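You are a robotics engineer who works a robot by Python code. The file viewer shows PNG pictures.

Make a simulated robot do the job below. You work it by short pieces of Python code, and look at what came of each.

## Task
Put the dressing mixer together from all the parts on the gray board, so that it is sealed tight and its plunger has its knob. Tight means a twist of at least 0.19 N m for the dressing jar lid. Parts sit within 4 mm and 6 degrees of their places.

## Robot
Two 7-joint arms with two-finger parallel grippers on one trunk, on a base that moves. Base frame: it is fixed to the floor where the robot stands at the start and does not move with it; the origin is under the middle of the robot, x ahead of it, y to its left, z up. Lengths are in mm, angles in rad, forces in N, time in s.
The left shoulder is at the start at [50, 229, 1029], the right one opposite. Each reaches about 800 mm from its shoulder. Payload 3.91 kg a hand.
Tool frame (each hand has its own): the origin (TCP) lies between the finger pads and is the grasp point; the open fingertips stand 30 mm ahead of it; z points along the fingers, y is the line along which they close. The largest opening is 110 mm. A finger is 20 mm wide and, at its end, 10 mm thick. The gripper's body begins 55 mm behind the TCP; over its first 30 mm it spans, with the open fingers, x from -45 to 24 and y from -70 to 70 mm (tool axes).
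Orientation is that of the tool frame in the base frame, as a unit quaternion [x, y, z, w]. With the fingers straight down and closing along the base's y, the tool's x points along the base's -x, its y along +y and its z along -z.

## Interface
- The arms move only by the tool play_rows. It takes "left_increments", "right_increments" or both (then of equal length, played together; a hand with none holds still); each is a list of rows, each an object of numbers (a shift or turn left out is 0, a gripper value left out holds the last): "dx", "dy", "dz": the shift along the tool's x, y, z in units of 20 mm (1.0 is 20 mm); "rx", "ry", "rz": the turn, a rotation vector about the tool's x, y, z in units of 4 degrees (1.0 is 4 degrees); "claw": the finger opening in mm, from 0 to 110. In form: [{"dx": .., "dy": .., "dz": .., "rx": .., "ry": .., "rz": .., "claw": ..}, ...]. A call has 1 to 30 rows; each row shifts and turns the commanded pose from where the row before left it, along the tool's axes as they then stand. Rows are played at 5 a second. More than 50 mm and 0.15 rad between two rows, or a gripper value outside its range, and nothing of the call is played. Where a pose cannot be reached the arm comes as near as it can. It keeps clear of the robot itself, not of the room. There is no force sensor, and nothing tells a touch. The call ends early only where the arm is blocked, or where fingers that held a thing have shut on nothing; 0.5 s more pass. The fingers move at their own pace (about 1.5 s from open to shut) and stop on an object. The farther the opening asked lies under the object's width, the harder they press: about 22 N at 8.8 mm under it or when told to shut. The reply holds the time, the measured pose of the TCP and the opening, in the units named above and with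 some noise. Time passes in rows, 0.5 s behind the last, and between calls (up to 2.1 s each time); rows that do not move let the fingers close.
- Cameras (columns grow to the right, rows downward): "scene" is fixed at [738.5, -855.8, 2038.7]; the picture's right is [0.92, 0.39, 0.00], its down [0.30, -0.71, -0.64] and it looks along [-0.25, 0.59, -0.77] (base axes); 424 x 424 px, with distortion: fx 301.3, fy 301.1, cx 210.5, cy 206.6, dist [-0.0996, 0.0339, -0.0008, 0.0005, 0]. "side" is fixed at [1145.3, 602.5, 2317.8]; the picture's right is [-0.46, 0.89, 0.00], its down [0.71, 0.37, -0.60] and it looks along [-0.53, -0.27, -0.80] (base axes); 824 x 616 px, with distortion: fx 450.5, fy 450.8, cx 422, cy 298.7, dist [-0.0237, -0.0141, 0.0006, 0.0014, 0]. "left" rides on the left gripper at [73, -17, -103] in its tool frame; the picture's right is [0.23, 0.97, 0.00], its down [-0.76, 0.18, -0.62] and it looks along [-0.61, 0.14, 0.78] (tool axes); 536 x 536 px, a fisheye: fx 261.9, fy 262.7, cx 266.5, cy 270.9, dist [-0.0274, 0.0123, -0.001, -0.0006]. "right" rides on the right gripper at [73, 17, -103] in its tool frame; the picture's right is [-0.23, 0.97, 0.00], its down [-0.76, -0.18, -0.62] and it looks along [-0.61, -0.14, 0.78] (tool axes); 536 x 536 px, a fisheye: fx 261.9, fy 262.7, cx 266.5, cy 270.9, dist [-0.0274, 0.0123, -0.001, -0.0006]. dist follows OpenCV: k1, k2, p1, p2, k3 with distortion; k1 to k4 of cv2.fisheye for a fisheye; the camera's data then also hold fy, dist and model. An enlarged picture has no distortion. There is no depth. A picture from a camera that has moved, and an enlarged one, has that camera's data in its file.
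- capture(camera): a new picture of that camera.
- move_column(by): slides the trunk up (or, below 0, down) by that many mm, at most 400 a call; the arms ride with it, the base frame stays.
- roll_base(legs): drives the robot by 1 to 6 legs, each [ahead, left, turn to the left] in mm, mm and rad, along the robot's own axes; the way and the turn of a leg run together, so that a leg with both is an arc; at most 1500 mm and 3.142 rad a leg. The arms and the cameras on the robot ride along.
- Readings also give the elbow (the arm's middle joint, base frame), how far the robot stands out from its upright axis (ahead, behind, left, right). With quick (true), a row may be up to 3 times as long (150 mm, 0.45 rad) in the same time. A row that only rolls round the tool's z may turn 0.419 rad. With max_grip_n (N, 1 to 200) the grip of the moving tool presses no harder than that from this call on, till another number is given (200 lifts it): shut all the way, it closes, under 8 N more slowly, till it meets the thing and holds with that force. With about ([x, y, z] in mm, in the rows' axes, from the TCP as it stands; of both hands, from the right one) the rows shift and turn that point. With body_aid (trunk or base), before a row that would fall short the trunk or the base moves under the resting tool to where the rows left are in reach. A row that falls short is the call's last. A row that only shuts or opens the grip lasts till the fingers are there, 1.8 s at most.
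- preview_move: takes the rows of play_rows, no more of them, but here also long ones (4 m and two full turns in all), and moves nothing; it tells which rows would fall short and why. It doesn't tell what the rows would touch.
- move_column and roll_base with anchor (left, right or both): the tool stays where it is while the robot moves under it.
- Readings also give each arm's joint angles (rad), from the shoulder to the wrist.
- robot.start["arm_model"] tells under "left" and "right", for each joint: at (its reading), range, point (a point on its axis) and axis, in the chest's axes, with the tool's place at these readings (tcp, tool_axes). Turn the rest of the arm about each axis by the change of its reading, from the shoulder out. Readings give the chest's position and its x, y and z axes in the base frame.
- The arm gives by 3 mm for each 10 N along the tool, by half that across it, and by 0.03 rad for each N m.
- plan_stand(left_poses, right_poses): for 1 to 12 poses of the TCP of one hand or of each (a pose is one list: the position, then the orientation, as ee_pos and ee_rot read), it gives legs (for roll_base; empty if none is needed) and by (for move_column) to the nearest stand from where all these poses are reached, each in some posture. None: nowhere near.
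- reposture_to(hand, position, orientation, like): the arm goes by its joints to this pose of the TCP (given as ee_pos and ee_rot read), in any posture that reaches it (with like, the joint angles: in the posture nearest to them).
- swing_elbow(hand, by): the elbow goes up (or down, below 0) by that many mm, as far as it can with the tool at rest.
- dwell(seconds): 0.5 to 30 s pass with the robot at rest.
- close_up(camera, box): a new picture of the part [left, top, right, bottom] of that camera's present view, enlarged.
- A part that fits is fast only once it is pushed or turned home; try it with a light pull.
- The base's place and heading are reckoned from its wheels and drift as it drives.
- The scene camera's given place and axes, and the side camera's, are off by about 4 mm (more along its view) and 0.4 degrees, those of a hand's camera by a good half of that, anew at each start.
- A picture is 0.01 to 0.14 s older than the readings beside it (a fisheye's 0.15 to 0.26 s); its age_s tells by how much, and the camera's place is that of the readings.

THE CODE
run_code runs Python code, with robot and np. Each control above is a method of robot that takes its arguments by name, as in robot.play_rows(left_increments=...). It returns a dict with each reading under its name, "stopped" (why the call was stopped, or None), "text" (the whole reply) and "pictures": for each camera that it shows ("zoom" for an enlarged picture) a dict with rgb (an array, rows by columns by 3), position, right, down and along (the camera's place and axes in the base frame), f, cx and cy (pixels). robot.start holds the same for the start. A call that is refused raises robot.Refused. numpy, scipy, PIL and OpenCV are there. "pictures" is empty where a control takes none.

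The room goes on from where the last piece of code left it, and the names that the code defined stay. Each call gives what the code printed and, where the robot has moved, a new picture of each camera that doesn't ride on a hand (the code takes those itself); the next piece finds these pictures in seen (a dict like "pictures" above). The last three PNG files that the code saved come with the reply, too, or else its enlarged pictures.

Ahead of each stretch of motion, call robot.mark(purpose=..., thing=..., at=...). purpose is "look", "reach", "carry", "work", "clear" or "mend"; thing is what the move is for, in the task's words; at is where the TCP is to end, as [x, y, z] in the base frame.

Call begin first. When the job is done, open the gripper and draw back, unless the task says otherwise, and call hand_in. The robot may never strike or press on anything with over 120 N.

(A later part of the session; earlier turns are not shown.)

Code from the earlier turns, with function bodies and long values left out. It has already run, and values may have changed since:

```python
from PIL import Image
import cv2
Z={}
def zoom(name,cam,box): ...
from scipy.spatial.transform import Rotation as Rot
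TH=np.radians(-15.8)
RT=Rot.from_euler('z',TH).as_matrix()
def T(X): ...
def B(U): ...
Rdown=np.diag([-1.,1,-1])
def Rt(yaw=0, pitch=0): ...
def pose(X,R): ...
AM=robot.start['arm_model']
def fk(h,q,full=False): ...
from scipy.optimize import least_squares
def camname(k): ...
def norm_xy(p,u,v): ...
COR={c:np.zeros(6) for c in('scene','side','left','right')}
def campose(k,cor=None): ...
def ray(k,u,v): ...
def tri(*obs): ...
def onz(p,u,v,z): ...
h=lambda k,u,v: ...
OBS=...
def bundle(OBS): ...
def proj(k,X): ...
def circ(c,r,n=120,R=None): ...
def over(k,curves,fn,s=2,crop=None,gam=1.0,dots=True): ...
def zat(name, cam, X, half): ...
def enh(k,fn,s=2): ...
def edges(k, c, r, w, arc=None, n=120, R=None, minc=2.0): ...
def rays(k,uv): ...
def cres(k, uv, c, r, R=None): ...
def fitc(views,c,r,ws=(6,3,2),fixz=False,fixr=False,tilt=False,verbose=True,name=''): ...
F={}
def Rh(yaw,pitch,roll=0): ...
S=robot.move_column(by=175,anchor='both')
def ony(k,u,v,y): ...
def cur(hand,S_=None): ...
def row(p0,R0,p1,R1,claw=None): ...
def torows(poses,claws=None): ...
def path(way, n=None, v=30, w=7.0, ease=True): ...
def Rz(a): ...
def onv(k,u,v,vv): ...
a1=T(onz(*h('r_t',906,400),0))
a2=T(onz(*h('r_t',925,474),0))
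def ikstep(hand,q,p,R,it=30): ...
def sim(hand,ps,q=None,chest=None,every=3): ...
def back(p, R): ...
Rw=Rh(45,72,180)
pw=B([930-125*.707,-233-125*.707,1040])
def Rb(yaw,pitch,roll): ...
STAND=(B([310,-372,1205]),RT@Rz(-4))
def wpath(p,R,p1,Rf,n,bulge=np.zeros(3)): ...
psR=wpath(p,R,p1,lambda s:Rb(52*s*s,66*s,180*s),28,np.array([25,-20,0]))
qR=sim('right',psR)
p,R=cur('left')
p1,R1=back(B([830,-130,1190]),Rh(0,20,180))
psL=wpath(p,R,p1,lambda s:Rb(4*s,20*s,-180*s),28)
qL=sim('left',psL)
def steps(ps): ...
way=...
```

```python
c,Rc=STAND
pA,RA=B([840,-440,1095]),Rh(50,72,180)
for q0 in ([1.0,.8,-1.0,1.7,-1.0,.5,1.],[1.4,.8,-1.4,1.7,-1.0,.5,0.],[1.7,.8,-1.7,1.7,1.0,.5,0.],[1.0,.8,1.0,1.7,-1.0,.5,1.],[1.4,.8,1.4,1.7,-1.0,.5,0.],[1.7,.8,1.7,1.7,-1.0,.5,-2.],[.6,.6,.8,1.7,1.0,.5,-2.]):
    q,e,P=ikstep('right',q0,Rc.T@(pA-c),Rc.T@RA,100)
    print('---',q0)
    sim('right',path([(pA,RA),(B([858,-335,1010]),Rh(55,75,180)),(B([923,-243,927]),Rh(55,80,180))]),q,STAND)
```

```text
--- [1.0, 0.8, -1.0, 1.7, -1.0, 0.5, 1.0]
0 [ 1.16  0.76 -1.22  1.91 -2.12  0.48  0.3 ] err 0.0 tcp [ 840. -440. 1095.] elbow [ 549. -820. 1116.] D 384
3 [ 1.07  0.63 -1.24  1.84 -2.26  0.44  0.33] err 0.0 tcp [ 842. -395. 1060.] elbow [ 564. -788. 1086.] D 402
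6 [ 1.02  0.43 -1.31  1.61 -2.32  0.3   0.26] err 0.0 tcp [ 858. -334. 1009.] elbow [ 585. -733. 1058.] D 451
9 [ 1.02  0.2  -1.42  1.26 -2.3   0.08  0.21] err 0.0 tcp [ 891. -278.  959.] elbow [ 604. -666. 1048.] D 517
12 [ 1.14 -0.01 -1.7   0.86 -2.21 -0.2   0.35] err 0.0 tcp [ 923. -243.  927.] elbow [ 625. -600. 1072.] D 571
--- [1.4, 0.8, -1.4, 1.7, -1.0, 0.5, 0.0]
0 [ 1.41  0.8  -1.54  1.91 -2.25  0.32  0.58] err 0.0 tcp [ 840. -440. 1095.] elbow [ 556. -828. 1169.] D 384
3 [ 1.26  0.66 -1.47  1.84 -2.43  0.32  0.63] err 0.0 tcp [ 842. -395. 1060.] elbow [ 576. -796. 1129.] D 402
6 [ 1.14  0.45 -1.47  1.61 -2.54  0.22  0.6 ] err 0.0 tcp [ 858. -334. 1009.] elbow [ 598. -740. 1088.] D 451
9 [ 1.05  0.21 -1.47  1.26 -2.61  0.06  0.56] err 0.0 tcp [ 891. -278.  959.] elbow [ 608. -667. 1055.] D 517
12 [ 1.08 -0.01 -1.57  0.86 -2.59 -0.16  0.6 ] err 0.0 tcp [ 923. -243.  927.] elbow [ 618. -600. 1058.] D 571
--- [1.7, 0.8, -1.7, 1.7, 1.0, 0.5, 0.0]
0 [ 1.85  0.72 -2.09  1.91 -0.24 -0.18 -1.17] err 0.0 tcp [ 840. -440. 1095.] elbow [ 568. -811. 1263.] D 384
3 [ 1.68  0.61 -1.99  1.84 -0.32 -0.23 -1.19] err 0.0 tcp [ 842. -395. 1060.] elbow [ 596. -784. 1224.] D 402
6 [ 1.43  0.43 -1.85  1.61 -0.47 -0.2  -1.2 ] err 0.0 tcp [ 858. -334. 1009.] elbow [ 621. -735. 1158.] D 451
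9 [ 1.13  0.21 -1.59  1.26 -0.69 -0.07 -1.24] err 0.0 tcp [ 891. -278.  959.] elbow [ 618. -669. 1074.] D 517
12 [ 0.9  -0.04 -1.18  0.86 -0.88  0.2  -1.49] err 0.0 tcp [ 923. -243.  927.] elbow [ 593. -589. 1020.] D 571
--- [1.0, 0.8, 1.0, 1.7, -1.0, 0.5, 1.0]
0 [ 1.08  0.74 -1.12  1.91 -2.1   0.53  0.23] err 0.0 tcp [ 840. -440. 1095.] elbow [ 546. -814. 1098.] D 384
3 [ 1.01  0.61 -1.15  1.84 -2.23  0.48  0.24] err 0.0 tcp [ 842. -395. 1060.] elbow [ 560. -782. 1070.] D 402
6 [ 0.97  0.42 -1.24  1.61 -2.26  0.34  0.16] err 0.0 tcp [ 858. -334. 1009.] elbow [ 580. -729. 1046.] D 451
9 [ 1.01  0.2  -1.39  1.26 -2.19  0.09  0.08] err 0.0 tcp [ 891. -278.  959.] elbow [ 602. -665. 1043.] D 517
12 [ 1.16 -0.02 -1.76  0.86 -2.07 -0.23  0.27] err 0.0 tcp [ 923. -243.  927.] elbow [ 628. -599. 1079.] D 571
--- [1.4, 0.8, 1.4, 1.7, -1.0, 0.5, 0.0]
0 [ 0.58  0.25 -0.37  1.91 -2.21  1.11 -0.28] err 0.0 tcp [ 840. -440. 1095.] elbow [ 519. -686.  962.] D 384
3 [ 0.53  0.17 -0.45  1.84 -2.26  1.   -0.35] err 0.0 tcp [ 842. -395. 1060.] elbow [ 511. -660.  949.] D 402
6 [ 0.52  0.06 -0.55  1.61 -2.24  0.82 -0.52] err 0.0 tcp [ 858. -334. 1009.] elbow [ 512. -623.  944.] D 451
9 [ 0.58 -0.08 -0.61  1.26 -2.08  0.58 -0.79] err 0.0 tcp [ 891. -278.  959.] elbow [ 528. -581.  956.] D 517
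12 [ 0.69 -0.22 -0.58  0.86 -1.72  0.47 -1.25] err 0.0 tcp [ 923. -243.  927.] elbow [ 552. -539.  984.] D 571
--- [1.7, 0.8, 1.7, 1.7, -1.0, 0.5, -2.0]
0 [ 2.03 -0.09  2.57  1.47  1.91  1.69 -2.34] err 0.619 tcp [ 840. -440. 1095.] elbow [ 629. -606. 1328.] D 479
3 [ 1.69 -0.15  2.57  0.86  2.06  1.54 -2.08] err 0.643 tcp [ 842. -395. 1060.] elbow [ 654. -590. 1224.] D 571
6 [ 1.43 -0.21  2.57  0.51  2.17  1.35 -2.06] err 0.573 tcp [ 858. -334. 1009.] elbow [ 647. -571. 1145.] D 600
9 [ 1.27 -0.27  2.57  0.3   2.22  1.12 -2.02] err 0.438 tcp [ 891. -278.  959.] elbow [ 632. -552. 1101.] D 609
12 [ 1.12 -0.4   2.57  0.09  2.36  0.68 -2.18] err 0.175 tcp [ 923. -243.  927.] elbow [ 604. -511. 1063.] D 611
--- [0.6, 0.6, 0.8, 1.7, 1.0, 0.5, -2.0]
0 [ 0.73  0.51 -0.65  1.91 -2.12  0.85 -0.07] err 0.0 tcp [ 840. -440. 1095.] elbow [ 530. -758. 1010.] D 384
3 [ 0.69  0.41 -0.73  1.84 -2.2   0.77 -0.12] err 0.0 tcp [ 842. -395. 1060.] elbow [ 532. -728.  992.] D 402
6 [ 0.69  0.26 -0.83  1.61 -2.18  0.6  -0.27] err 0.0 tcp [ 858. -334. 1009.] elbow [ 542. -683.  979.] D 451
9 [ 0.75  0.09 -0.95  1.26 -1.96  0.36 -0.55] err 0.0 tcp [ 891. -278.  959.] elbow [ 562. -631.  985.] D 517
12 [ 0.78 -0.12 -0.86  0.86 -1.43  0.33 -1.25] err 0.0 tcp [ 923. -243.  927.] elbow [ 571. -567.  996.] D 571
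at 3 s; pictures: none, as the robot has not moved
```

```python
pA,RA=B([850,-430,1140]),Rh(28,72,180)
for q0 in ([1.7,.7,-1.8,1.7,-0.3,-.5,-1.2],[1.9,.7,-2.05,1.7,-0.3,-.5,-1.2],[1.5,.7,-1.5,1.7,-0.3,-.5,-1.2]):
    q,e,P=ikstep('right',q0,Rc.T@(pA-c),Rc.T@RA,100)
    print('---',q0)
    sim('right',path([(pA,RA),(B([826,-315,1010]),Rh(36,76,180)),(B([920,-240,927]),Rh(36,82,180))]),q,STAND)
qA,e,P=ikstep('right',[1.9,.7,-2.05,1.7,-0.3,-.5,-1.2],Rc.T@(pA-c),Rc.T@RA,100)
for s in np.linspace(0,1,6):
    X,Rr,P,A=fk('right',np.array(S['right_joint angles'])*(1-s)+qA*s,True);print((X+[0,0,1205]).round(0),(P[3]+[0,0,1205]).round(0))
```

```text
--- [1.7, 0.7, -1.8, 1.7, -0.3, -0.5, -1.2]
0 [ 1.97  0.58 -2.05  2.02  0.27 -0.72 -1.38] err 0.0 tcp [ 850. -430. 1140.] elbow [ 584. -777. 1301.] D 358
3 [ 1.8   0.47 -2.02  1.99  0.09 -0.81 -1.3 ] err 0.0 tcp [ 838. -384. 1093.] elbow [ 614. -747. 1261.] D 365
6 [ 1.59  0.32 -2.01  1.87 -0.14 -0.86 -1.24] err 0.0 tcp [ 827. -329. 1029.] elbow [ 638. -705. 1201.] D 395
9 [ 1.4   0.17 -2.    1.61 -0.35 -0.82 -1.15] err 0.0 tcp [ 844. -286.  974.] elbow [ 643. -660. 1145.] D 451
12 [ 1.23 -0.04 -1.94  1.09 -0.61 -0.6  -0.95] err 0.0 tcp [ 910. -244.  932.] elbow [ 635. -593. 1096.] D 542
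13 [ 1.21 -0.08 -1.93  1.   -0.67 -0.56 -0.9 ] err 0.0 tcp [ 920. -240.  927.] elbow [ 632. -581. 1090.] D 554
--- [1.9, 0.7, -2.05, 1.7, -0.3, -0.5, -1.2]
0 [ 2.07  0.53 -2.17  2.02  0.22 -0.7  -1.23] err 0.0 tcp [ 850. -430. 1140.] elbow [ 581. -764. 1327.] D 358
3 [ 1.89  0.42 -2.12  1.99  0.06 -0.81 -1.16] err 0.0 tcp [ 838. -384. 1093.] elbow [ 614. -735. 1287.] D 365
6 [ 1.68  0.27 -2.11  1.87 -0.15 -0.87 -1.11] err 0.0 tcp [ 827. -329. 1029.] elbow [ 641. -692. 1226.] D 395
9 [ 1.48  0.13 -2.1   1.61 -0.34 -0.85 -1.03] err 0.0 tcp [ 844. -286.  974.] elbow [ 649. -648. 1168.] D 451
12 [ 1.3  -0.07 -2.06  1.09 -0.58 -0.64 -0.84] err 0.0 tcp [ 910. -244.  932.] elbow [ 640. -585. 1114.] D 542
13 [ 1.27 -0.11 -2.05  1.   -0.63 -0.6  -0.8 ] err 0.0 tcp [ 920. -240.  927.] elbow [ 637. -574. 1106.] D 554
--- [1.5, 0.7, -1.5, 1.7, -0.3, -0.5, -1.2]
0 [ 1.84  0.63 -1.9   2.02  0.33 -0.76 -1.55] err 0.0 tcp [ 850. -430. 1140.] elbow [ 586. -788. 1268.] D 358
3 [ 1.68  0.51 -1.88  1.99  0.13 -0.83 -1.46] err 0.0 tcp [ 838. -384. 1093.] elbow [ 612. -758. 1228.] D 365
6 [ 1.47  0.36 -1.88  1.87 -0.12 -0.84 -1.39] err 0.0 tcp [ 827. -329. 1029.] elbow [ 632. -716. 1170.] D 395
9 [ 1.3   0.21 -1.87  1.61 -0.35 -0.78 -1.3 ] err 0.0 tcp [ 844. -286.  974.] elbow [ 634. -671. 1116.] D 451
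12 [ 1.15 -0.02 -1.8   1.09 -0.65 -0.54 -1.09] err 0.0 tcp [ 910. -244.  932.] elbow [ 626. -599. 1074.] D 542
13 [ 1.13 -0.05 -1.78  1.   -0.72 -0.5  -1.03] err 0.0 tcp [ 920. -240.  927.] elbow [ 623. -587. 1069.] D 554
[ 257. -376. 1176.] [   6. -525. 1289.]
[ 321. -255. 1171.] [  57. -539. 1220.]
[ 375. -150. 1223.] [ 135. -527. 1188.]
[ 430.  -62. 1248.] [ 215. -492. 1200.]
[ 485.    2. 1206.] [ 275. -438. 1251.]
[ 543.  -20. 1140.] [ 298. -372. 1327.]
at 3 s; pictures: none, as the robot has not moved
```

```python
def show(s=None):
    s=s or S
    print('t',s['time_s'],'stopped',s['stopped'])
    for hd in('left','right'):
        p,R=cur(hd,s);o=f"{hd} T{T(p)} grip {s[hd+'_grip_width']} q {s[hd+'_joint angles']} elbow {T(s[hd+'_elbow'])}"
        if hd in CMD: o+=f" | err {(RT.T@(p-CMD[hd][0])).round(2)} rot {np.degrees(RT.T@Rot.from_matrix(R@CMD[hd][1].T).as_rotvec()).round(2)}"
        print(o)
    print('chest',T(s['chest position']),s['robot x, y, heading'])
    ex=[k for k in s if k not in robot.start];
    if ex: print({k:s[k] for k in ex})
CMD={}
p,R=cur('left');p1,R1=back(B([830,-130,1190]),Rh(0,20,180))
psL=wpath(p,R,p1,lambda s:Rb(4*s,20*s,-180*s),25);print(steps(psL))
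robot.mark(purpose='reach',thing='plunger',at=[float(x) for x in p1])
S=robot.play_rows(left_increments=torows(psL,[50]*25));CMD['left']=psL[-1];show()
p1,R1=back(B([865,-430,1130]),Rh(28,72,180))
robot.mark(purpose='reach',thing='dressing jar',at=[float(x) for x in p1])
S=robot.reposture_to(hand='right',position=[float(x) for x in p1],orientation=[float(x) for x in Rot.from_matrix(R1).as_quat()],like=[1.84,0.6,-1.9,1.97,0.3,-0.74,-1.5]);CMD['right']=(p1,R1);show();print(S['stands out'])
```

```text
(np.float64(14.714727234788848), 0.14030210628340808)
t 8.6 stopped None
left T[ 407.5  404.  1189.7] grip 50.4 q [2.407, 0.881, -2.157, 1.747, -1.316, 1.344, 0.813] elbow [  67.8  494.9 1353. ] | err [ 0.21  0.18 -0.3 ] rot [-0.22 -0.13  0.03]
right T[ 349.8 -292.4 1174.7] grip 110.1 q [0.688, 1.888, -0.201, 2.246, -1.049, 1.794, -2.548] elbow [ 149.2 -504.2 1288.2]
chest [   0.4   -0.1 1204.8] [-1.1, -0.9, -0.002]
{"left joints allow a turn about the tool's z of": [3.84, -2.269]}
t 12.2 stopped None
left T[ 407.4  404.2 1189.4] grip 50.4 q [2.417, 0.876, -2.169, 1.745, -1.309, 1.34, 0.808] elbow [  67.2  490.8 1353.7] | err [ 0.15  0.37 -0.6 ] rot [-0.09 -0.09 -0.06]
right T[ 542.5  133.6 1129.1] grip 110.1 q [1.813, 0.607, -1.906, 1.96, 0.304, -0.719, -1.539] elbow [ 403.9 -290.7 1259.7] | err [ 0.69  0.14 -0.9 ] rot [ 0.04  0.05 -0.1 ]
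chest [  -1.     0.7 1204.1] [-1.1, -0.9, -0.002]
[619.0, 295.0, 530.0, 456.0]
at 12 s; pictures: scene, side
```

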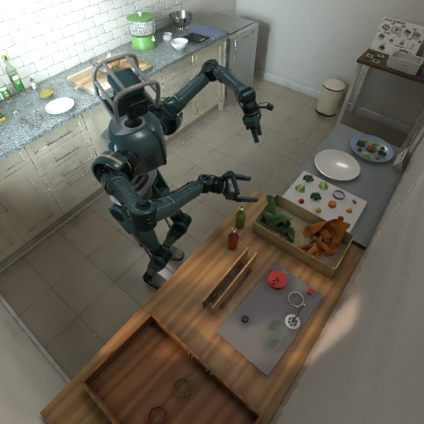

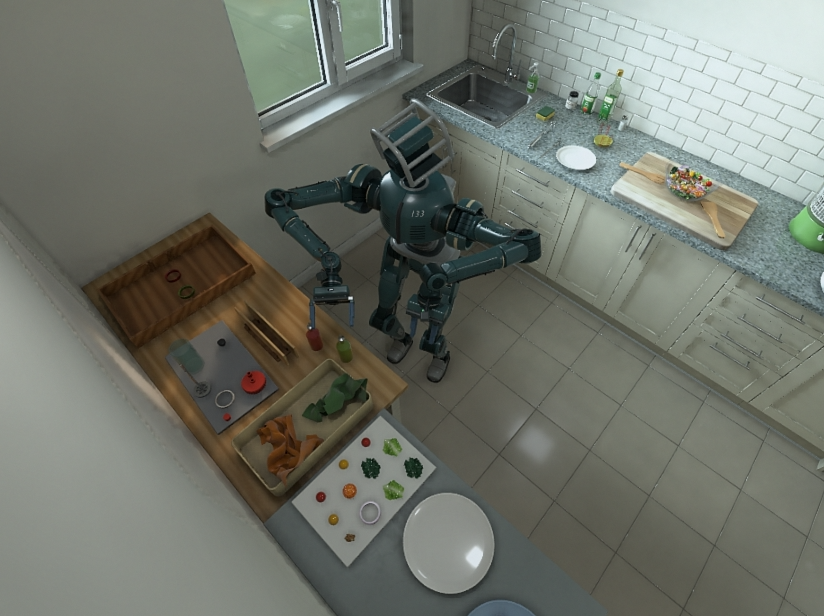

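```python
th=TH-np.radians(4)+0.002
d=B([240,-367,0])[:2]-np.array(S['robot x, y, heading'][:2])
V=np.sin(th)/th*np.eye(2)+(1-np.cos(th))/th*np.array([[0,-1],[1,0]])
leg=np.linalg.solve(V,d);print(leg,th)
robot.mark(purpose='reach',thing='plunger',at=[float(x) for x in B([830,-130,1190])])
S=robot.roll_base(legs=[[float(leg[0]),float(leg[1]),float(th)]]);CMD={};show()
Z['L2']=robot.capture(camera='left')['pictures']['left'];Z['R2']=robot.capture(camera='right')['pictures']['right']
def model():
    return [circ(F[k][:3],F[k][3],n) for k,n in(('jar_o',40),('ring_o',40),('disc',40),('lid_w',40),('cap',16),('knob',16))]+[np.array([[888.2,-383.9,1057.6]])]
over('L2',model(),'a.png',2);over('R2',model(),'b.png',2)
```

```text
[ 202.539 -390.771] -0.34357519189487723
t 20.1 stopped stopped in leg 1: the robot was blocked (the scanner: something stands in the base's way); the commanded pose is now the measured one
left T[ 736.8  -69.2 1190.6] grip 50.4 q [2.417, 0.876, -2.169, 1.745, -1.309, 1.34, 0.808] elbow [ 436.4  116.6 1353.6]
right T[ 786.5 -368.  1130. ] grip 110.1 q [1.813, 0.607, -1.906, 1.962, 0.302, -0.719, -1.539] elbow [ 530.3 -735.  1261. ]
chest [ 228.8 -335.1 1202.7] [130.5, -387.1, -0.302]
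{'stopped in leg 1': "the robot was blocked (the scanner: something stands in the base's way); the commanded pose is now the measured one"}
at 20 s; pictures: scene, side, a.png, b.png
```

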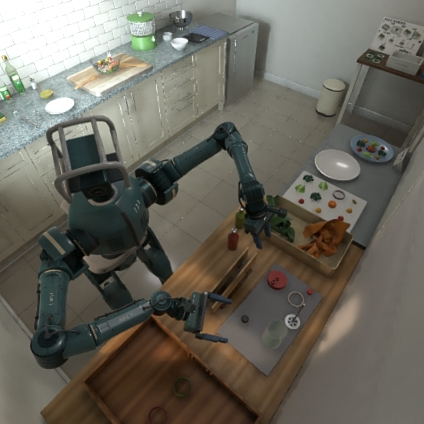

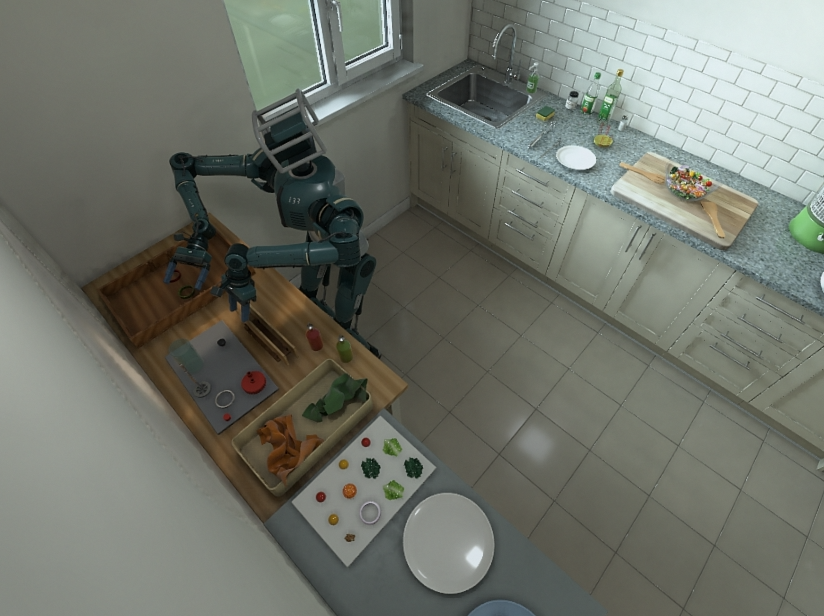

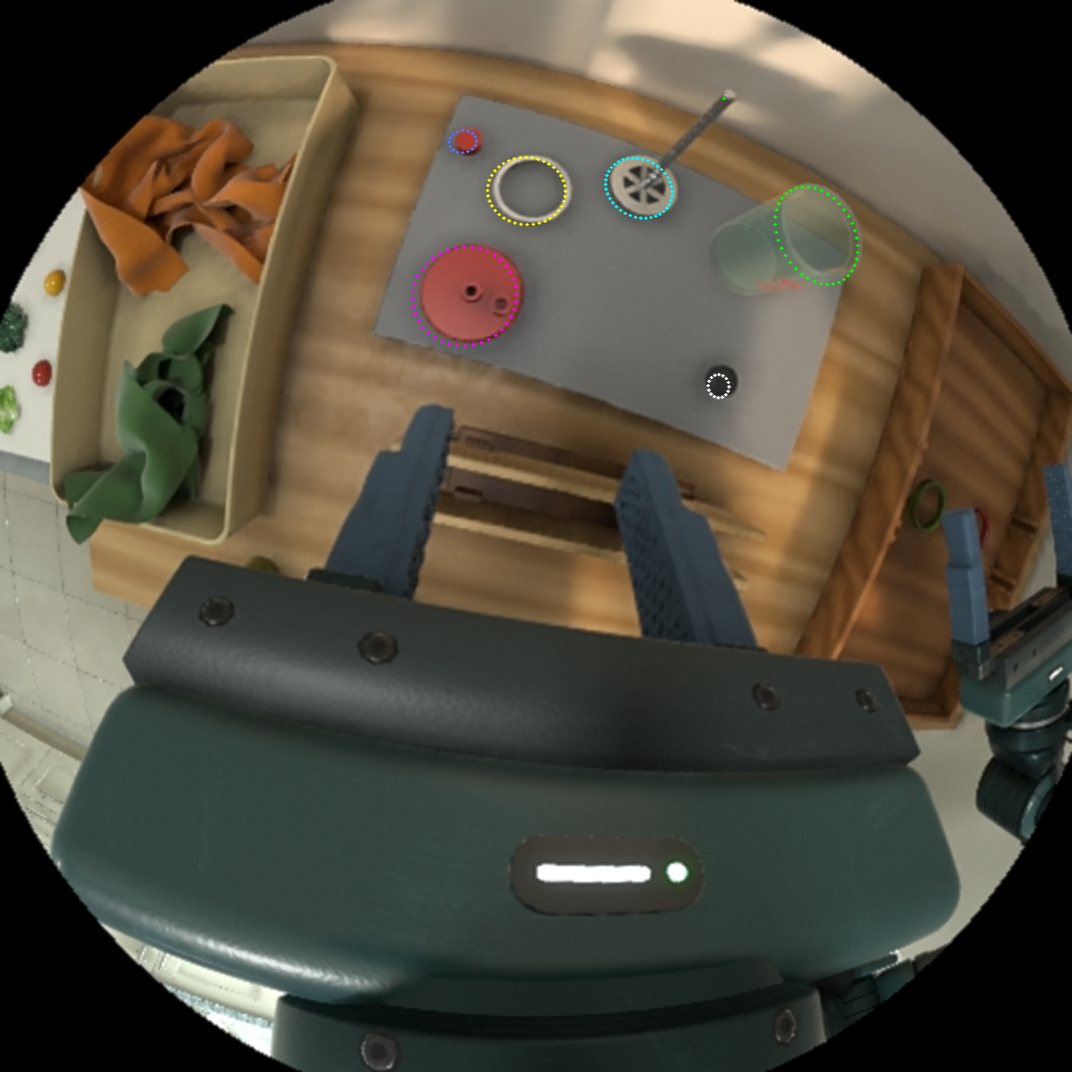

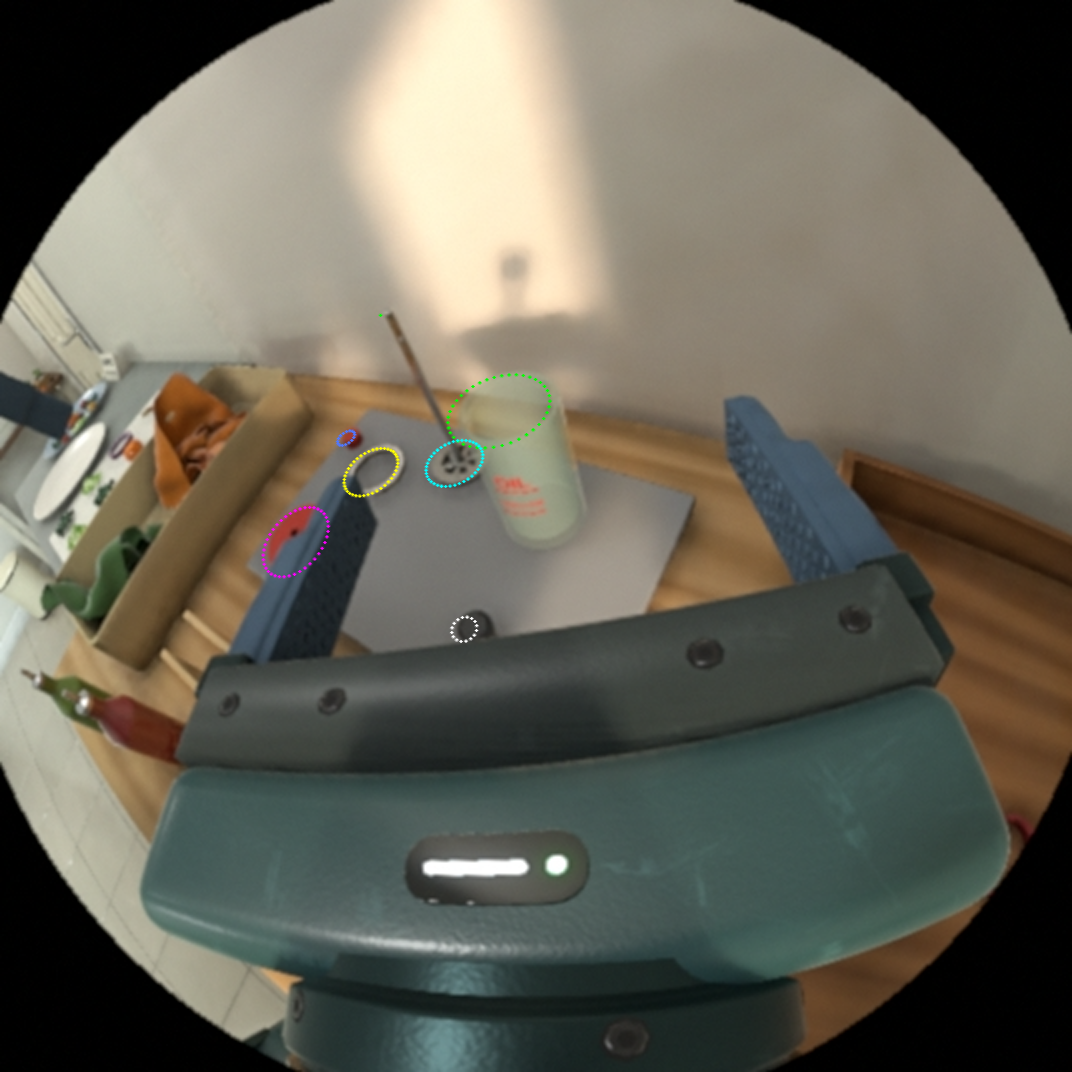

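```python
SH={}   # picture key -> shot id
SN={}   # shot id -> dict(stand, noise)
DR={0:np.zeros(3),1:np.array([0.,0,0])}  # per stand: reckoned -> map (dx,dy,yaw about the board)
PIV=np.array([830.,-400,0]); stand=1
def r2m(st,dr=None):
    d=(dr or DR)[st];R=Rot.from_euler('z',d[2]).as_matrix();return R,PIV-R@PIV+[d[0],d[1],0]
def campose(k,cor=None,dr=None,sn=None):
    p=Z[k];c=(cor or COR)[camname(k)]
    if 'M' not in p:
        U,_,V=np.linalg.svd(np.array([p['right'],p['down'],p['along']]).T);p['M']=U@V
    M=p['M'];o=np.array(p['position'])+M@c[:3];M=M@Rot.from_rotvec(c[3:]).as_matrix()
    if k in SH:
        s=SN[SH[k]];n=s['n'] if sn is None else sn[SH[k]]
        Rn=Rot.from_rotvec(n[3:]).as_matrix();o=s['tcp']+Rn@(o-s['tcp'])+n[:3];M=Rn@M
        R,t=r2m(s['stand'],dr);o=R@o+t;M=R@M
    return o,M
def shot(hand,key):
    Z[key]=robot.capture(camera=hand)['pictures'][hand];SH[key]=key;SN[key]=dict(stand=stand,n=np.zeros(6),tcp=cur(hand)[0],R=cur(hand)[1],hand=hand);return key
def hz(key,name,X,half):
    u,v=proj(key,X)[0];d=np.linalg.norm(np.array(X)-campose(key)[0]);w=max(half*262/d,25)
    box=[float(np.clip(x,0,536)) for x in(u-w,v-w,u+w,v+w)]
    k=key+'_'+name;zoom(k,camname(key),box);SH[k]=key;return k
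shot('left','L2');shot('right','R2')
F['rod']=np.array([888.2,-383.9,1057.6,2.6,0,0])
print('drift',[(F[n][:3]-onz(*h(k,u,v),F[n][2])).round(1) for n,k,u,v in[('hole','L2',471,291),('cap','L2',467,140),('knob','L2',723,383),('rod','L2',730,95),('rod','R2',389,314),('hole','R2',294,532)]])
zat('c_t','scene',F['hole'][:3],60);print({k:v for k,v in Z['c_t'].items() if k!='rgb'})
```

```text
drift [array([-1.8,  6.1, -0. ]), array([-0.9,  3.9,  0. ]), array([-2.6,  4.4,  0. ]), array([-3.4,  4.4,  0. ]), array([1.5, 8.7, 0. ]), array([-3.7,  5.6, -0. ])]
{'position': array([ 738.5, -855.8, 2038.7]), 'right': array([0.922, 0.387, 0.   ]), 'down': array([ 0.298, -0.709, -0.639]), 'along': array([-0.247,  0.589, -0.769]), 'f': 4314.9, 'cx': -762.7, 'cy': -827.5, 'age_s': 0.089}
at 20 s; pictures: 127_zoom.png
```

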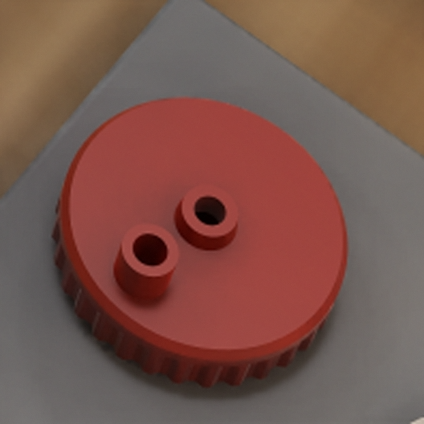

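```python
DR[1]=np.array([-2,5.3,0])
def grad(k):
    if 'g' not in Z[k]:
        im=cv2.GaussianBlur(Z[k]['rgb'].astype(np.float32),(0,0),1.5)
        Z[k]['g']=(cv2.Sobel(im,cv2.CV_32F,1,0,ksize=3)/8,cv2.Sobel(im,cv2.CV_32F,0,1,ksize=3)/8)
    return Z[k]['g']
def arcmask(k,P,c,arc):
    o,_=campose(k);a=np.degrees(np.arctan2(P[:,1]-c[1],P[:,0]-c[0])-np.arctan2(o[1]-c[1],o[0]-c[0]))%360
    arcs=[(0,360)] if arc is None else (arc if isinstance(arc[0],(tuple,list)) else [arc])
    return np.any([(a-a0)%360<=(a1-a0) for a0,a1 in arcs],0)
def coarse(k,c,rs,W=30,arc=None):
    gx,gy=grad(k);UV=[];N=[]
    for r in rs:
        P=circ(c,r,90);uv=proj(k,P);t=np.roll(uv,-1,0)-np.roll(uv,1,0);t/=np.linalg.norm(t,axis=1)[:,None];m=arcmask(k,P,c,arc);UV.append(uv[m]);N.append(np.stack([t[:,1],-t[:,0]],-1)[m])
    UV=np.vstack(UV);N=np.vstack(N);Hh,Ww=gx.shape[:2];best=(-1,0,0)
    du,dv=np.meshgrid(np.arange(-W,W+1),np.arange(-W,W+1));du=du.ravel();dv=dv.ravel()
    x=np.clip(np.round(UV[:,0][None]+du[:,None]).astype(int),0,Ww-1);y=np.clip(np.round(UV[:,1][None]+dv[:,None]).astype(int),0,Hh-1)
    g=np.linalg.norm(gx[y,x]*N[None,:,0,None]+gy[y,x]*N[None,:,1,None],axis=-1);j=np.sqrt(g).mean(1).argmax()
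    u,v=proj(k,c)[0];o,d=ray(k,u+du[j],v+dv[j]);return o+d*(c[2]-o[2])/d[2]
def fit1(k,c,rs,W=30,arc=None,ws=(4,2.5)):
    # one view, concentric level circles: centre pixel, scale
    c=coarse(k,np.array(c,float),rs,W,arc) if W else np.array(c,float);x=np.array([c[0],c[1],1.])
    for w in ws:
        E=[edges(k,np.array([x[0],x[1],c[2]]),r*x[2],w,arc) for r in rs]
        s=least_squares(lambda y:np.concatenate([cres(k,e,[y[0],y[1],c[2]],r*y[2]) for e,r in zip(E,rs) if len(e)]+[[(y[2]-1)/.02]]),x,loss='cauchy',f_scale=.6,x_scale='jac');x=s.x
    C=np.array([x[0],x[1],c[2]]);return C,x[2],sum(len(e) for e in E),np.median(abs(s.fun))
LM=dict(hole=(F['hole'][:3].copy(),[4.5,8]),spout=(F['sph'][:3].copy(),[4.9,8]),cap=(F['cap'][:3].copy(),[11.2]),ring=(F['ring_o'][:3].copy(),[31.9,27.85]),disc=(F['disc'][:3].copy(),[29.35]),knob=(F['knob'][:3].copy(),[9.95]),jar=(F['jar_o'][:3].copy(),[35.9,32.4]),rod=(F['rod'][:3].copy(),[2.5]))
LO={n:[] for n in LM}
def tile(ims,fn,nc=4,sz=330):
    ims=[cv2.resize(i,(sz,sz),interpolation=cv2.INTER_AREA) for i in ims]
    while len(ims)%nc: ims.append(ims[0]*0)
    Image.fromarray(np.vstack([np.hstack(ims[i:i+nc]) for i in range(0,len(ims),nc)])).save(fn)
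def thumb(k,C,rs,sc=1,m=1.5):
    uv=proj(k,circ(C,max(max(rs),5)*m,24));c0=uv.mean(0);w=abs(uv-c0).max();im=over(k,[circ(C,r*sc,36) for r in rs],None,330/(2*w),crop=(c0[0]-w,c0[1]-w,c0[0]+w,c0[1]+w),gam=.7)
    cv2.putText(im,k,(4,16),0,.55,(255,255,0),1);return im
def look(key,names,W=30,keep=True):
    ims=[]
    for n in names:
        c,rs=LM[n]
        if key in SN:k=hz(key,n,c,max(rs)+12)
        else: k=key+'_'+n;zat(k,camname(key),c,max(max(rs)+15,45))
        try: C,sc,ne,md=fit1(k,c,rs,W)
        except Exception as e: print(k,'fail',e);continue
        print(k,'d',(RT.T@(C-c))[:2].round(2),'scale',round(sc,3),ne,round(md,2))
        if keep: LO[n]=[o for o in LO[n] if o[0]!=k]+[(k,*proj(k,C)[0])]
        ims.append(thumb(k,C,rs,sc))
    return ims
tile(look('L2',list(LM)),'a.png');tile(look('R2',['cap','ring','disc','jar','rod','knob']),'b.png')
tile(look('c2',list(LM),8)+look('s2',list(LM),8),'c.png',4,280)
```

```text
L2_hole d [-0.06 -1.4 ] scale 0.999 240 0.02
L2_spout d [ 0.21 -1.43] scale 1.0 240 0.02
L2_cap d [-0.63 -0.28] scale 0.978 120 0.02
L2_ring d [-0.47 -0.67] scale 0.998 240 0.24
L2_disc d [ 0.68 -0.19] scale 0.999 115 0.23
L2_knob d [ 0.25 -3.84] scale 1.008 36 0.66
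L2_jar d [1.76 0.12] scale 0.996 217 0.26
L2_rod d [2.5 0.2] scale 1.011 106 0.2
R2_cap d [ 0.54 -1.25] scale 0.98 118 0.03
R2_ring d [ 0.27 -1.72] scale 0.999 200 0.24
R2_disc d [ 0.88 -1.74] scale 1.0 114 0.03
R2_jar d [ 0.48 -1.95] scale 0.997 206 0.23
R2_rod d [-1.21 -2.37] scale 0.998 100 0.55
R2_knob d [ 1.3  -2.05] scale 1.0 120 0.02
c2_hole d [-0.16 -0.03] scale 0.993 240 0.03
c2_spout d [-0.16  0.  ] scale 0.996 240 0.03
c2_cap d [-0.24  0.25] scale 0.981 120 0.02
c2_ring d [-0.44  0.02] scale 0.999 240 0.24
c2_disc d [ 0.01 -0.03] scale 1.001 116 0.02
c2_knob d [ 0.09 -0.01] scale 0.999 120 0.02
c2_jar d [-0.72 -0.13] scale 0.997 218 0.24
c2_rod d [-0.21  0.59] scale 0.976 120 0.01
s2_hole d [ 0.1  -0.04] scale 0.996 240 0.02
s2_spout d [ 0.12 -0.08] scale 0.996 240 0.01
s2_cap d [ 0.37 -0.16] scale 0.983 120 0.03
s2_ring d [ 0.06 -0.11] scale 1.0 240 0.01
s2_disc d [ 0.65 -0.07] scale 1.002 118 0.02
s2_knob d [-1.5  -0.47] scale 1.05 49 0.7
s2_jar d [ 0.07 -0.09] scale 0.999 226 0.24
s2_rod d [ 0.56 -0.93] scale 0.959 120 0.23
at 20 s; pictures: a.png, b.png, c.png
```

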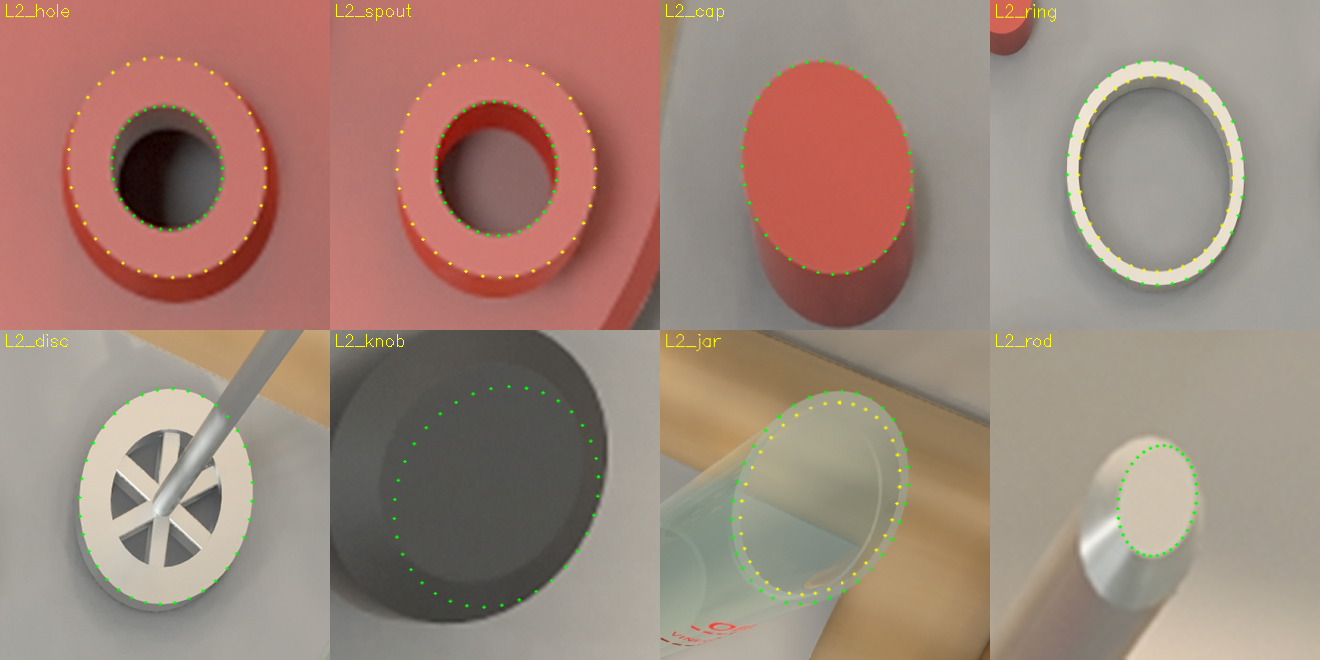

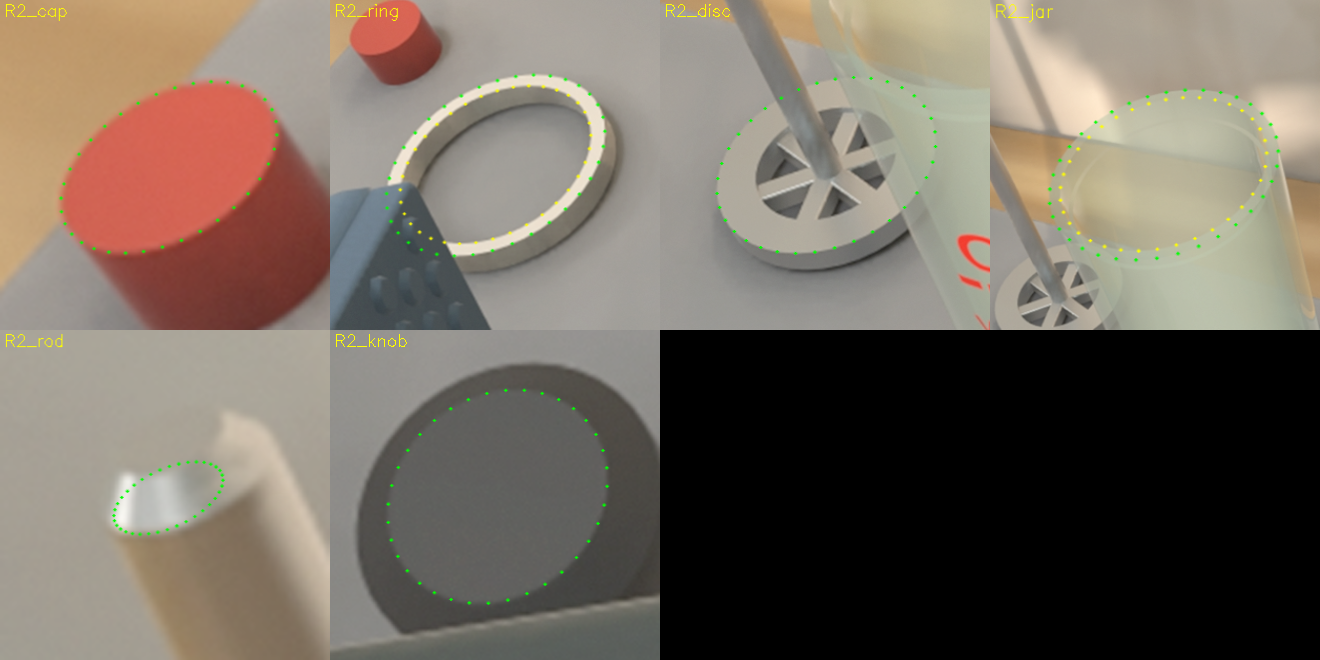

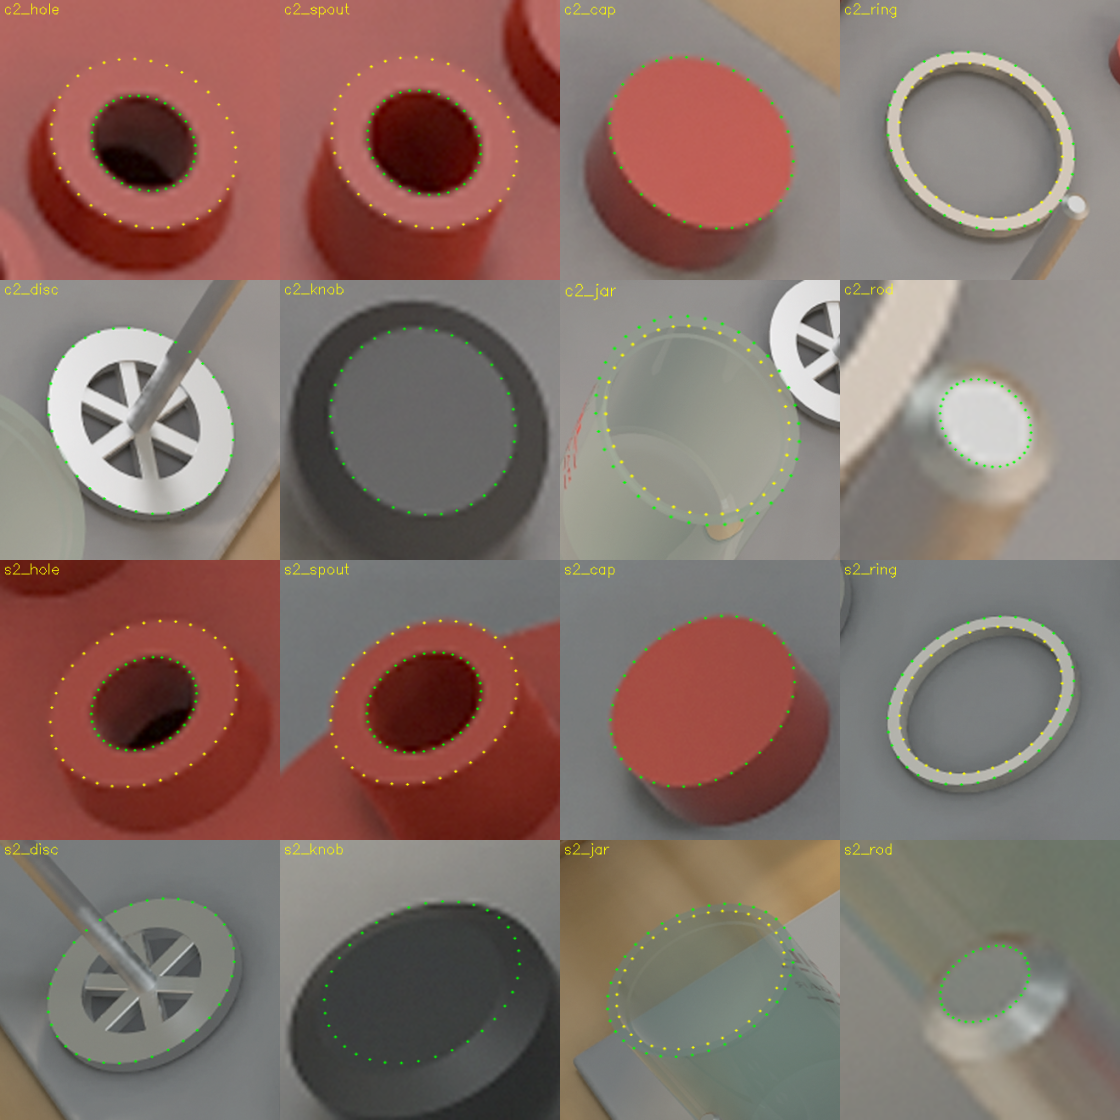

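```python
def drop(*ks):
    for n in LO: LO[n]=[o for o in LO[n] if o[0] not in ks]
drop('L2_knob','R2_rod','s2_knob')
LM['cap']=(LM['cap'][0],[11.0]);LM['rod']=(LM['rod'][0],[2.4])
LO['knob'].append(('s_knob',*proj('s_knob',F['knob'][:3])[0]))
for k in('L0','l_a'):SH[k]='L0'
for k in('R0','r_a','r_b'):SH[k]='R0'
SN['L0']=dict(stand=0,n=np.zeros(6),tcp=np.array(robot.start['left_ee_pos']));SN['R0']=dict(stand=0,n=np.zeros(6),tcp=np.array(robot.start['right_ee_pos']))
EXTRA={n:OBS[n] for n in('c1','c2','c3','c4','red','green','rk1','rk2','rk3','rk4')}
CONS=[lambda X:(X['rod'][:2]-X['disc'][:2])/.2, lambda X:[(X['ring'][2]-X['disc'][2])/.3]]
def bundle(verbose=True):
    O={**EXTRA,**{n:o for n,o in LO.items() if len(o)>=2}};names=list(O);cams=list(COR)
    shots=sorted({SH[k] for o in O.values() for k,_,_ in o if k in SH});st=[s for s in DR if s]
    X0=np.concatenate([LM[n][0] if n in LM else tri(*O[n])[0] for n in names])
    nx={n:[np.append(norm_xy(Z[k],u,v),1) for k,u,v in O[n]] for n in names}
    i1=24;i2=i1+3*len(st);i3=i2+6*len(shots)
    def unpack(x): return {c:x[6*i:6*i+6] for i,c in enumerate(cams)},{0:np.zeros(3),**{s:x[i1+3*i:i1+3*i+3] for i,s in enumerate(st)}},{s:x[i2+6*i:i2+6*i+6] for i,s in enumerate(shots)},{n:x[i3+3*j:i3+3*j+3] for j,n in enumerate(names)}
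    def f(x):
        cor,dr,sn,X=unpack(x);r=[];cp={}
        for n in names:
            for (k,u,v),d in zip(O[n],nx[n]):
                kk=SH.get(k,camname(k))
                if kk not in cp: cp[kk]=campose(k,cor,dr,sn)
                o,M=cp[kk];e=M.T@(X[n]-o);L=np.linalg.norm(e)
                r+=list((e-L*d/np.linalg.norm(d))/(1.0 if n in EXTRA else (.12 if k in SH else .15)))
        for c in cams: r+=list(cor[c]/(np.array([3,3,5,.005,.005,.005])*(1 if c in('scene','side') else .55)))
        for s in shots: r+=list(sn[s]/np.array([.4,.4,.4,.0015,.0015,.0015]))
        for s in st: r+=list(dr[s]/np.array([20,20,.03]))
        for cf in CONS: r+=list(cf(X))
        for cf in CCONS: r+=list(cf(cor))
        return np.array(r)
    x0=np.concatenate([COR[c] for c in cams]+[DR[s] for s in st]+[SN[s]['n'] for s in shots]+[X0])
    s=least_squares(f,x0,loss='soft_l1',f_scale=2,x_scale='jac',max_nfev=25)
    cor,dr,sn,X=unpack(s.x);COR.update(cor);DR.update(dr)
    sd=np.sqrt(np.diag(np.linalg.pinv(s.jac.T@s.jac)));cs,ds,_,Xs=unpack(sd)
    for k in sn:SN[k]['n']=sn[k]
    for n in names:
        if n in LM: LM[n]=(X[n],LM[n][1])
    if verbose:
        for c in cams:print(c,COR[c][:3].round(2),np.degrees(COR[c][3:]).round(2),'sd',cs[c][:3].round(2))
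        print('drift',{k:(v[:2].round(2),np.degrees(v[2]).round(2)) for k,v in DR.items()})
        for n in names:
            if n in LM: print(n,T(X[n]),'sd',Xs[n].round(2),tri(*O[n])[1])
CCONS=[]
bundle()
def m2r(X): R,t=r2m(stand);return R.T@(np.array(X,float)-t)
for n in LM: print(n,'reckoned',T(m2r(LM[n][0])))
```

```text
scene [ 1.71 -0.14 -6.71] [-0.26  0.07  0.09] sd [2.18 1.92 3.42]
side [-0.99 -0.16  5.47] [ 0.06  0.18 -0.08] sd [2.29 2.26 3.78]
left [0.53 0.36 1.93] [ 0.15 -0.02  0.1 ] sd [1.23 1.29 1.34]
right [-0.29 -0.99 -0.82] [-0.02 -0.08 -0.11] sd [1.26 1.14 1.49]
drift {0: (array([0., 0.]), np.float64(0.0)), 1: (array([-5.13,  5.05]), np.float64(-0.39))}
hole [819.9 -15.9 900. ] sd [1.68 1.55 1.56] [0.0, 0.0, 0.0]
spout [813.7 -41.1 908. ] sd [1.67 1.57 1.55] [0.0, 0.0, 0.0]
cap [955.5  23.8 884.8] sd [1.85 1.61 1.58] [0.1, 0.0, 0.0, 0.1]
ring [924.2 -39.5 879.8] sd [1.8  1.65 1.58] [0.1, 0.0, 0.0, 0.1]
disc [ 958.9 -128.9  879.7] sd [1.83 1.78 1.57] [0.1, 0.0, 0.0, 0.1]
knob [ 807.9 -237.3  894.8] sd [1.7  1.85 1.59] [0.0, 0.1, 0.1]
jar [ 928.7 -235.1 1001.7] sd [1.8  1.91 1.4 ] [0.0, 0.0, 0.1, 0.1]
rod [ 958.9 -128.9 1057.8] sd [1.81 1.77 1.35] [0.0, 0.0, 0.0]
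hole reckoned [825.3 -20.  900. ]
spout reckoned [819.2 -45.2 908. ]
cap reckoned [960.6  20.7 884.8]
ring reckoned [929.7 -42.8 879.8]
disc reckoned [ 965.  -132.   879.7]
knob reckoned [ 814.8 -241.4  894.8]
jar reckoned [ 935.6 -238.4 1001.7]
rod reckoned [ 965.  -132.  1057.8]
at 20 s; pictures: none, as the robot has not moved
```

```python
c0=np.array(S['chest position'])-[0,0,55];Rc0=np.array(S['chest axes']).T
Jr=T(m2r(LM['jar'][0]))
Rg=Rh(27,75,180);pg=B([Jr[0],Jr[1],924])-10*Rg[:,2]
hz_=B([np.cos(np.radians(27)),np.sin(np.radians(27)),0])
p,R=cur('right');p=p-[0,0,55]
wayR=[(p,R),(pg-85*hz_+[0,0,40],Rg),(pg,Rg)]
print('grasp');q=sim('right',path(wayR),chest=(c0,Rc0))
pg2=pg+B([-42,-18,0])
q=sim('right',path([(pg,Rg),(pg2,Rg)]),q,chest=(c0,Rc0))
for phi in (10,15,19,21):
    print('phi',phi);ch=(c0,RT@Rz(-phi));q=sim('right',[(pg2,Rg)],q,chest=ch)
    if phi<19: continue
    Jn=Jr+[-42,-18,0]
    ql=[2.2,.6,-2.2,1.2,-1,1.2,.5]
    for nm,pp,RR in[('rod',[957,-132,1058],Rh(0,25,180)),('rod up',[957,-132,1200],Rh(0,25,180)),('ring',[930,-43,904],Rh(0,0,180)),('overjar',[Jn[0],Jn[1],1105],Rh(0,0,180)),('jar',[Jn[0],Jn[1],1020],Rh(0,0,180)),('cap',[953,21,905],Rh(10,15,180)),('lid',[825,-20,904],Rh(0,0,180))]:
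        print(nm,end=' ');ql=sim('left',[(B(pp),RR)],ql,chest=ch)
# would the hands keep clear of each other while the lid is turned? (virtual jar, nearer and higher)
Jv=B([800,-250,0]);dz=120
pr=Jv+[0,0,924+dz]-10*Rg[:,2]
n=10
ps_r=path([cur('right'),(pr,Rg)],n=n);ps_l=path([cur('left'),(Jv+[0,0,1018+dz+60],Rh(60,0,180)),(Jv+[0,0,1018+dz],Rh(120,0,180))],n=n)
ps_l+=[(Jv+[0,0,1018+dz],Rh(120-16*i,0,180)) for i in range(1,21)];ps_r+=[ps_r[-1]]*20
print(robot.preview_move(left_increments=torows(ps_l,[95]*30),right_increments=torows(ps_r,[72]*30))['text'])
```

```text
grasp
0 [ 1.82  0.61 -1.91  1.96  0.31 -0.71 -1.54] err 0.0 tcp [ 786. -368. 1075.] elbow [ 528. -733. 1206.] D 373
3 [ 1.66  0.48 -1.88  1.84  0.15 -0.78 -1.47] err 0.0 tcp [ 802. -333. 1030.] elbow [ 554. -697. 1168.] D 402
6 [ 1.5   0.28 -1.86  1.54 -0.01 -0.75 -1.39] err 0.0 tcp [ 842. -288.  975.] elbow [ 574. -638. 1119.] D 465
9 [ 1.39  0.06 -1.85  1.09 -0.08 -0.55 -1.35] err 0.0 tcp [ 902. -253.  936.] elbow [ 578. -570. 1086.] D 543
11 [ 1.35 -0.05 -1.84  0.86 -0.11 -0.43 -1.33] err 0.0 tcp [ 927. -243.  927.] elbow [ 574. -538. 1075.] D 572
0 [ 1.35 -0.05 -1.84  0.86 -0.11 -0.43 -1.33] err 0.0 tcp [ 927. -243.  927.] elbow [ 574. -538. 1075.] D 572
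3 [ 1.37  0.08 -1.84  1.14 -0.12 -0.58 -1.33] err 0.0 tcp [ 892. -258.  927.] elbow [ 576. -579. 1079.] D 535
4 [ 1.37  0.11 -1.85  1.19 -0.12 -0.6  -1.34] err 0.0 tcp [ 885. -261.  927.] elbow [ 576. -586. 1080.] D 528
phi 10
0 [ 1.34 -0.13 -1.85  0.96 -0.12 -0.46 -1.35] err 0.0 tcp [ 885. -261.  927.] elbow [ 540. -563. 1074.] D 560
phi 15
0 [ 1.32 -0.27 -1.85  0.8  -0.13 -0.36 -1.36] err 0.0 tcp [ 885. -261.  927.] elbow [ 518. -544. 1070.] D 578
phi 19
0 [ 1.3  -0.4  -1.86  0.64 -0.14 -0.27 -1.36] err 0.0 tcp [ 885. -261.  927.] elbow [ 498. -524. 1067.] D 592
rod 0 [ 2.17  0.77 -2.41  1.16 -1.26  1.03  0.58] err 0.0 tcp [ 957. -132. 1058.] elbow [ 606.   -6. 1268.] D 533
rod up 0 [ 2.29  0.63 -2.33  0.85 -1.14  1.34  0.39] err 0.0 tcp [ 957. -132. 1200.] elbow [ 598.  -38. 1308.] D 572
ring 0 [ 1.73  0.74 -2.35  0.67 -0.95  1.27  0.12] err 0.0 tcp [930. -43. 904.] elbow [ 640.  -24. 1171.] D 589
overjar 0 [ 2.09  0.42 -2.29  0.82 -0.9   1.58  0.56] err 0.0 tcp [ 894. -256. 1105.] elbow [ 630. -112. 1281.] D 576
jar 0 [ 2.    0.47 -2.32  0.96 -0.94  1.39  0.61] err 0.0 tcp [ 894. -256. 1020.] elbow [ 641.  -99. 1253.] D 560
cap 0 [ 1.78  0.91 -2.34  0.81 -1.12  0.99  0.31] err 0.0 tcp [953.  21. 905.] elbow [ 617.   23. 1176.] D 576
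lid 0 [ 2.08  1.14 -2.48  1.41 -1.28  1.18  0.45] err 0.0 tcp [825. -20. 904.] elbow [ 564.   84. 1202.] D 491
phi 21
0 [ 1.18 -0.4  -1.57  0.65 -0.04 -0.25 -1.82] err 0.027 tcp [ 885. -261.  927.] elbow [ 483. -529. 1041.] D 591
rod 0 [ 2.22  0.82 -2.44  1.2  -1.28  1.04  0.6 ] err 0.0 tcp [ 957. -132. 1058.] elbow [ 609.   -1. 1268.] D 526
rod up 0 [ 2.34  0.69 -2.36  0.91 -1.16  1.34  0.41] err 0.0 tcp [ 957. -132. 1200.] elbow [ 600.  -32. 1309.] D 566
ring 0 [ 1.77  0.81 -2.38  0.74 -0.96  1.25  0.14] err 0.0 tcp [930. -43. 904.] elbow [ 642.  -18. 1177.] D 583
overjar 0 [ 2.13  0.48 -2.32  0.89 -0.91  1.56  0.58] err 0.0 tcp [ 894. -256. 1105.] elbow [ 634. -105. 1285.] D 568
jar 0 [ 2.03  0.53 -2.35  1.02 -0.95  1.37  0.63] err 0.0 tcp [ 894. -256. 1020.] elbow [ 645.  -94. 1257.] D 552
cap 0 [ 1.82  0.97 -2.37  0.86 -1.14  0.98  0.32] err 0.0 tcp [953.  21. 905.] elbow [ 618.   27. 1179.] D 571
lid 0 [ 2.09  1.22 -2.45  1.44 -1.34  1.22  0.46] err 0.0 tcp [825. -20. 904.] elbow [ 563.   89. 1193.] D 485
every row is in reach
at 20 s; pictures: scene, side
```

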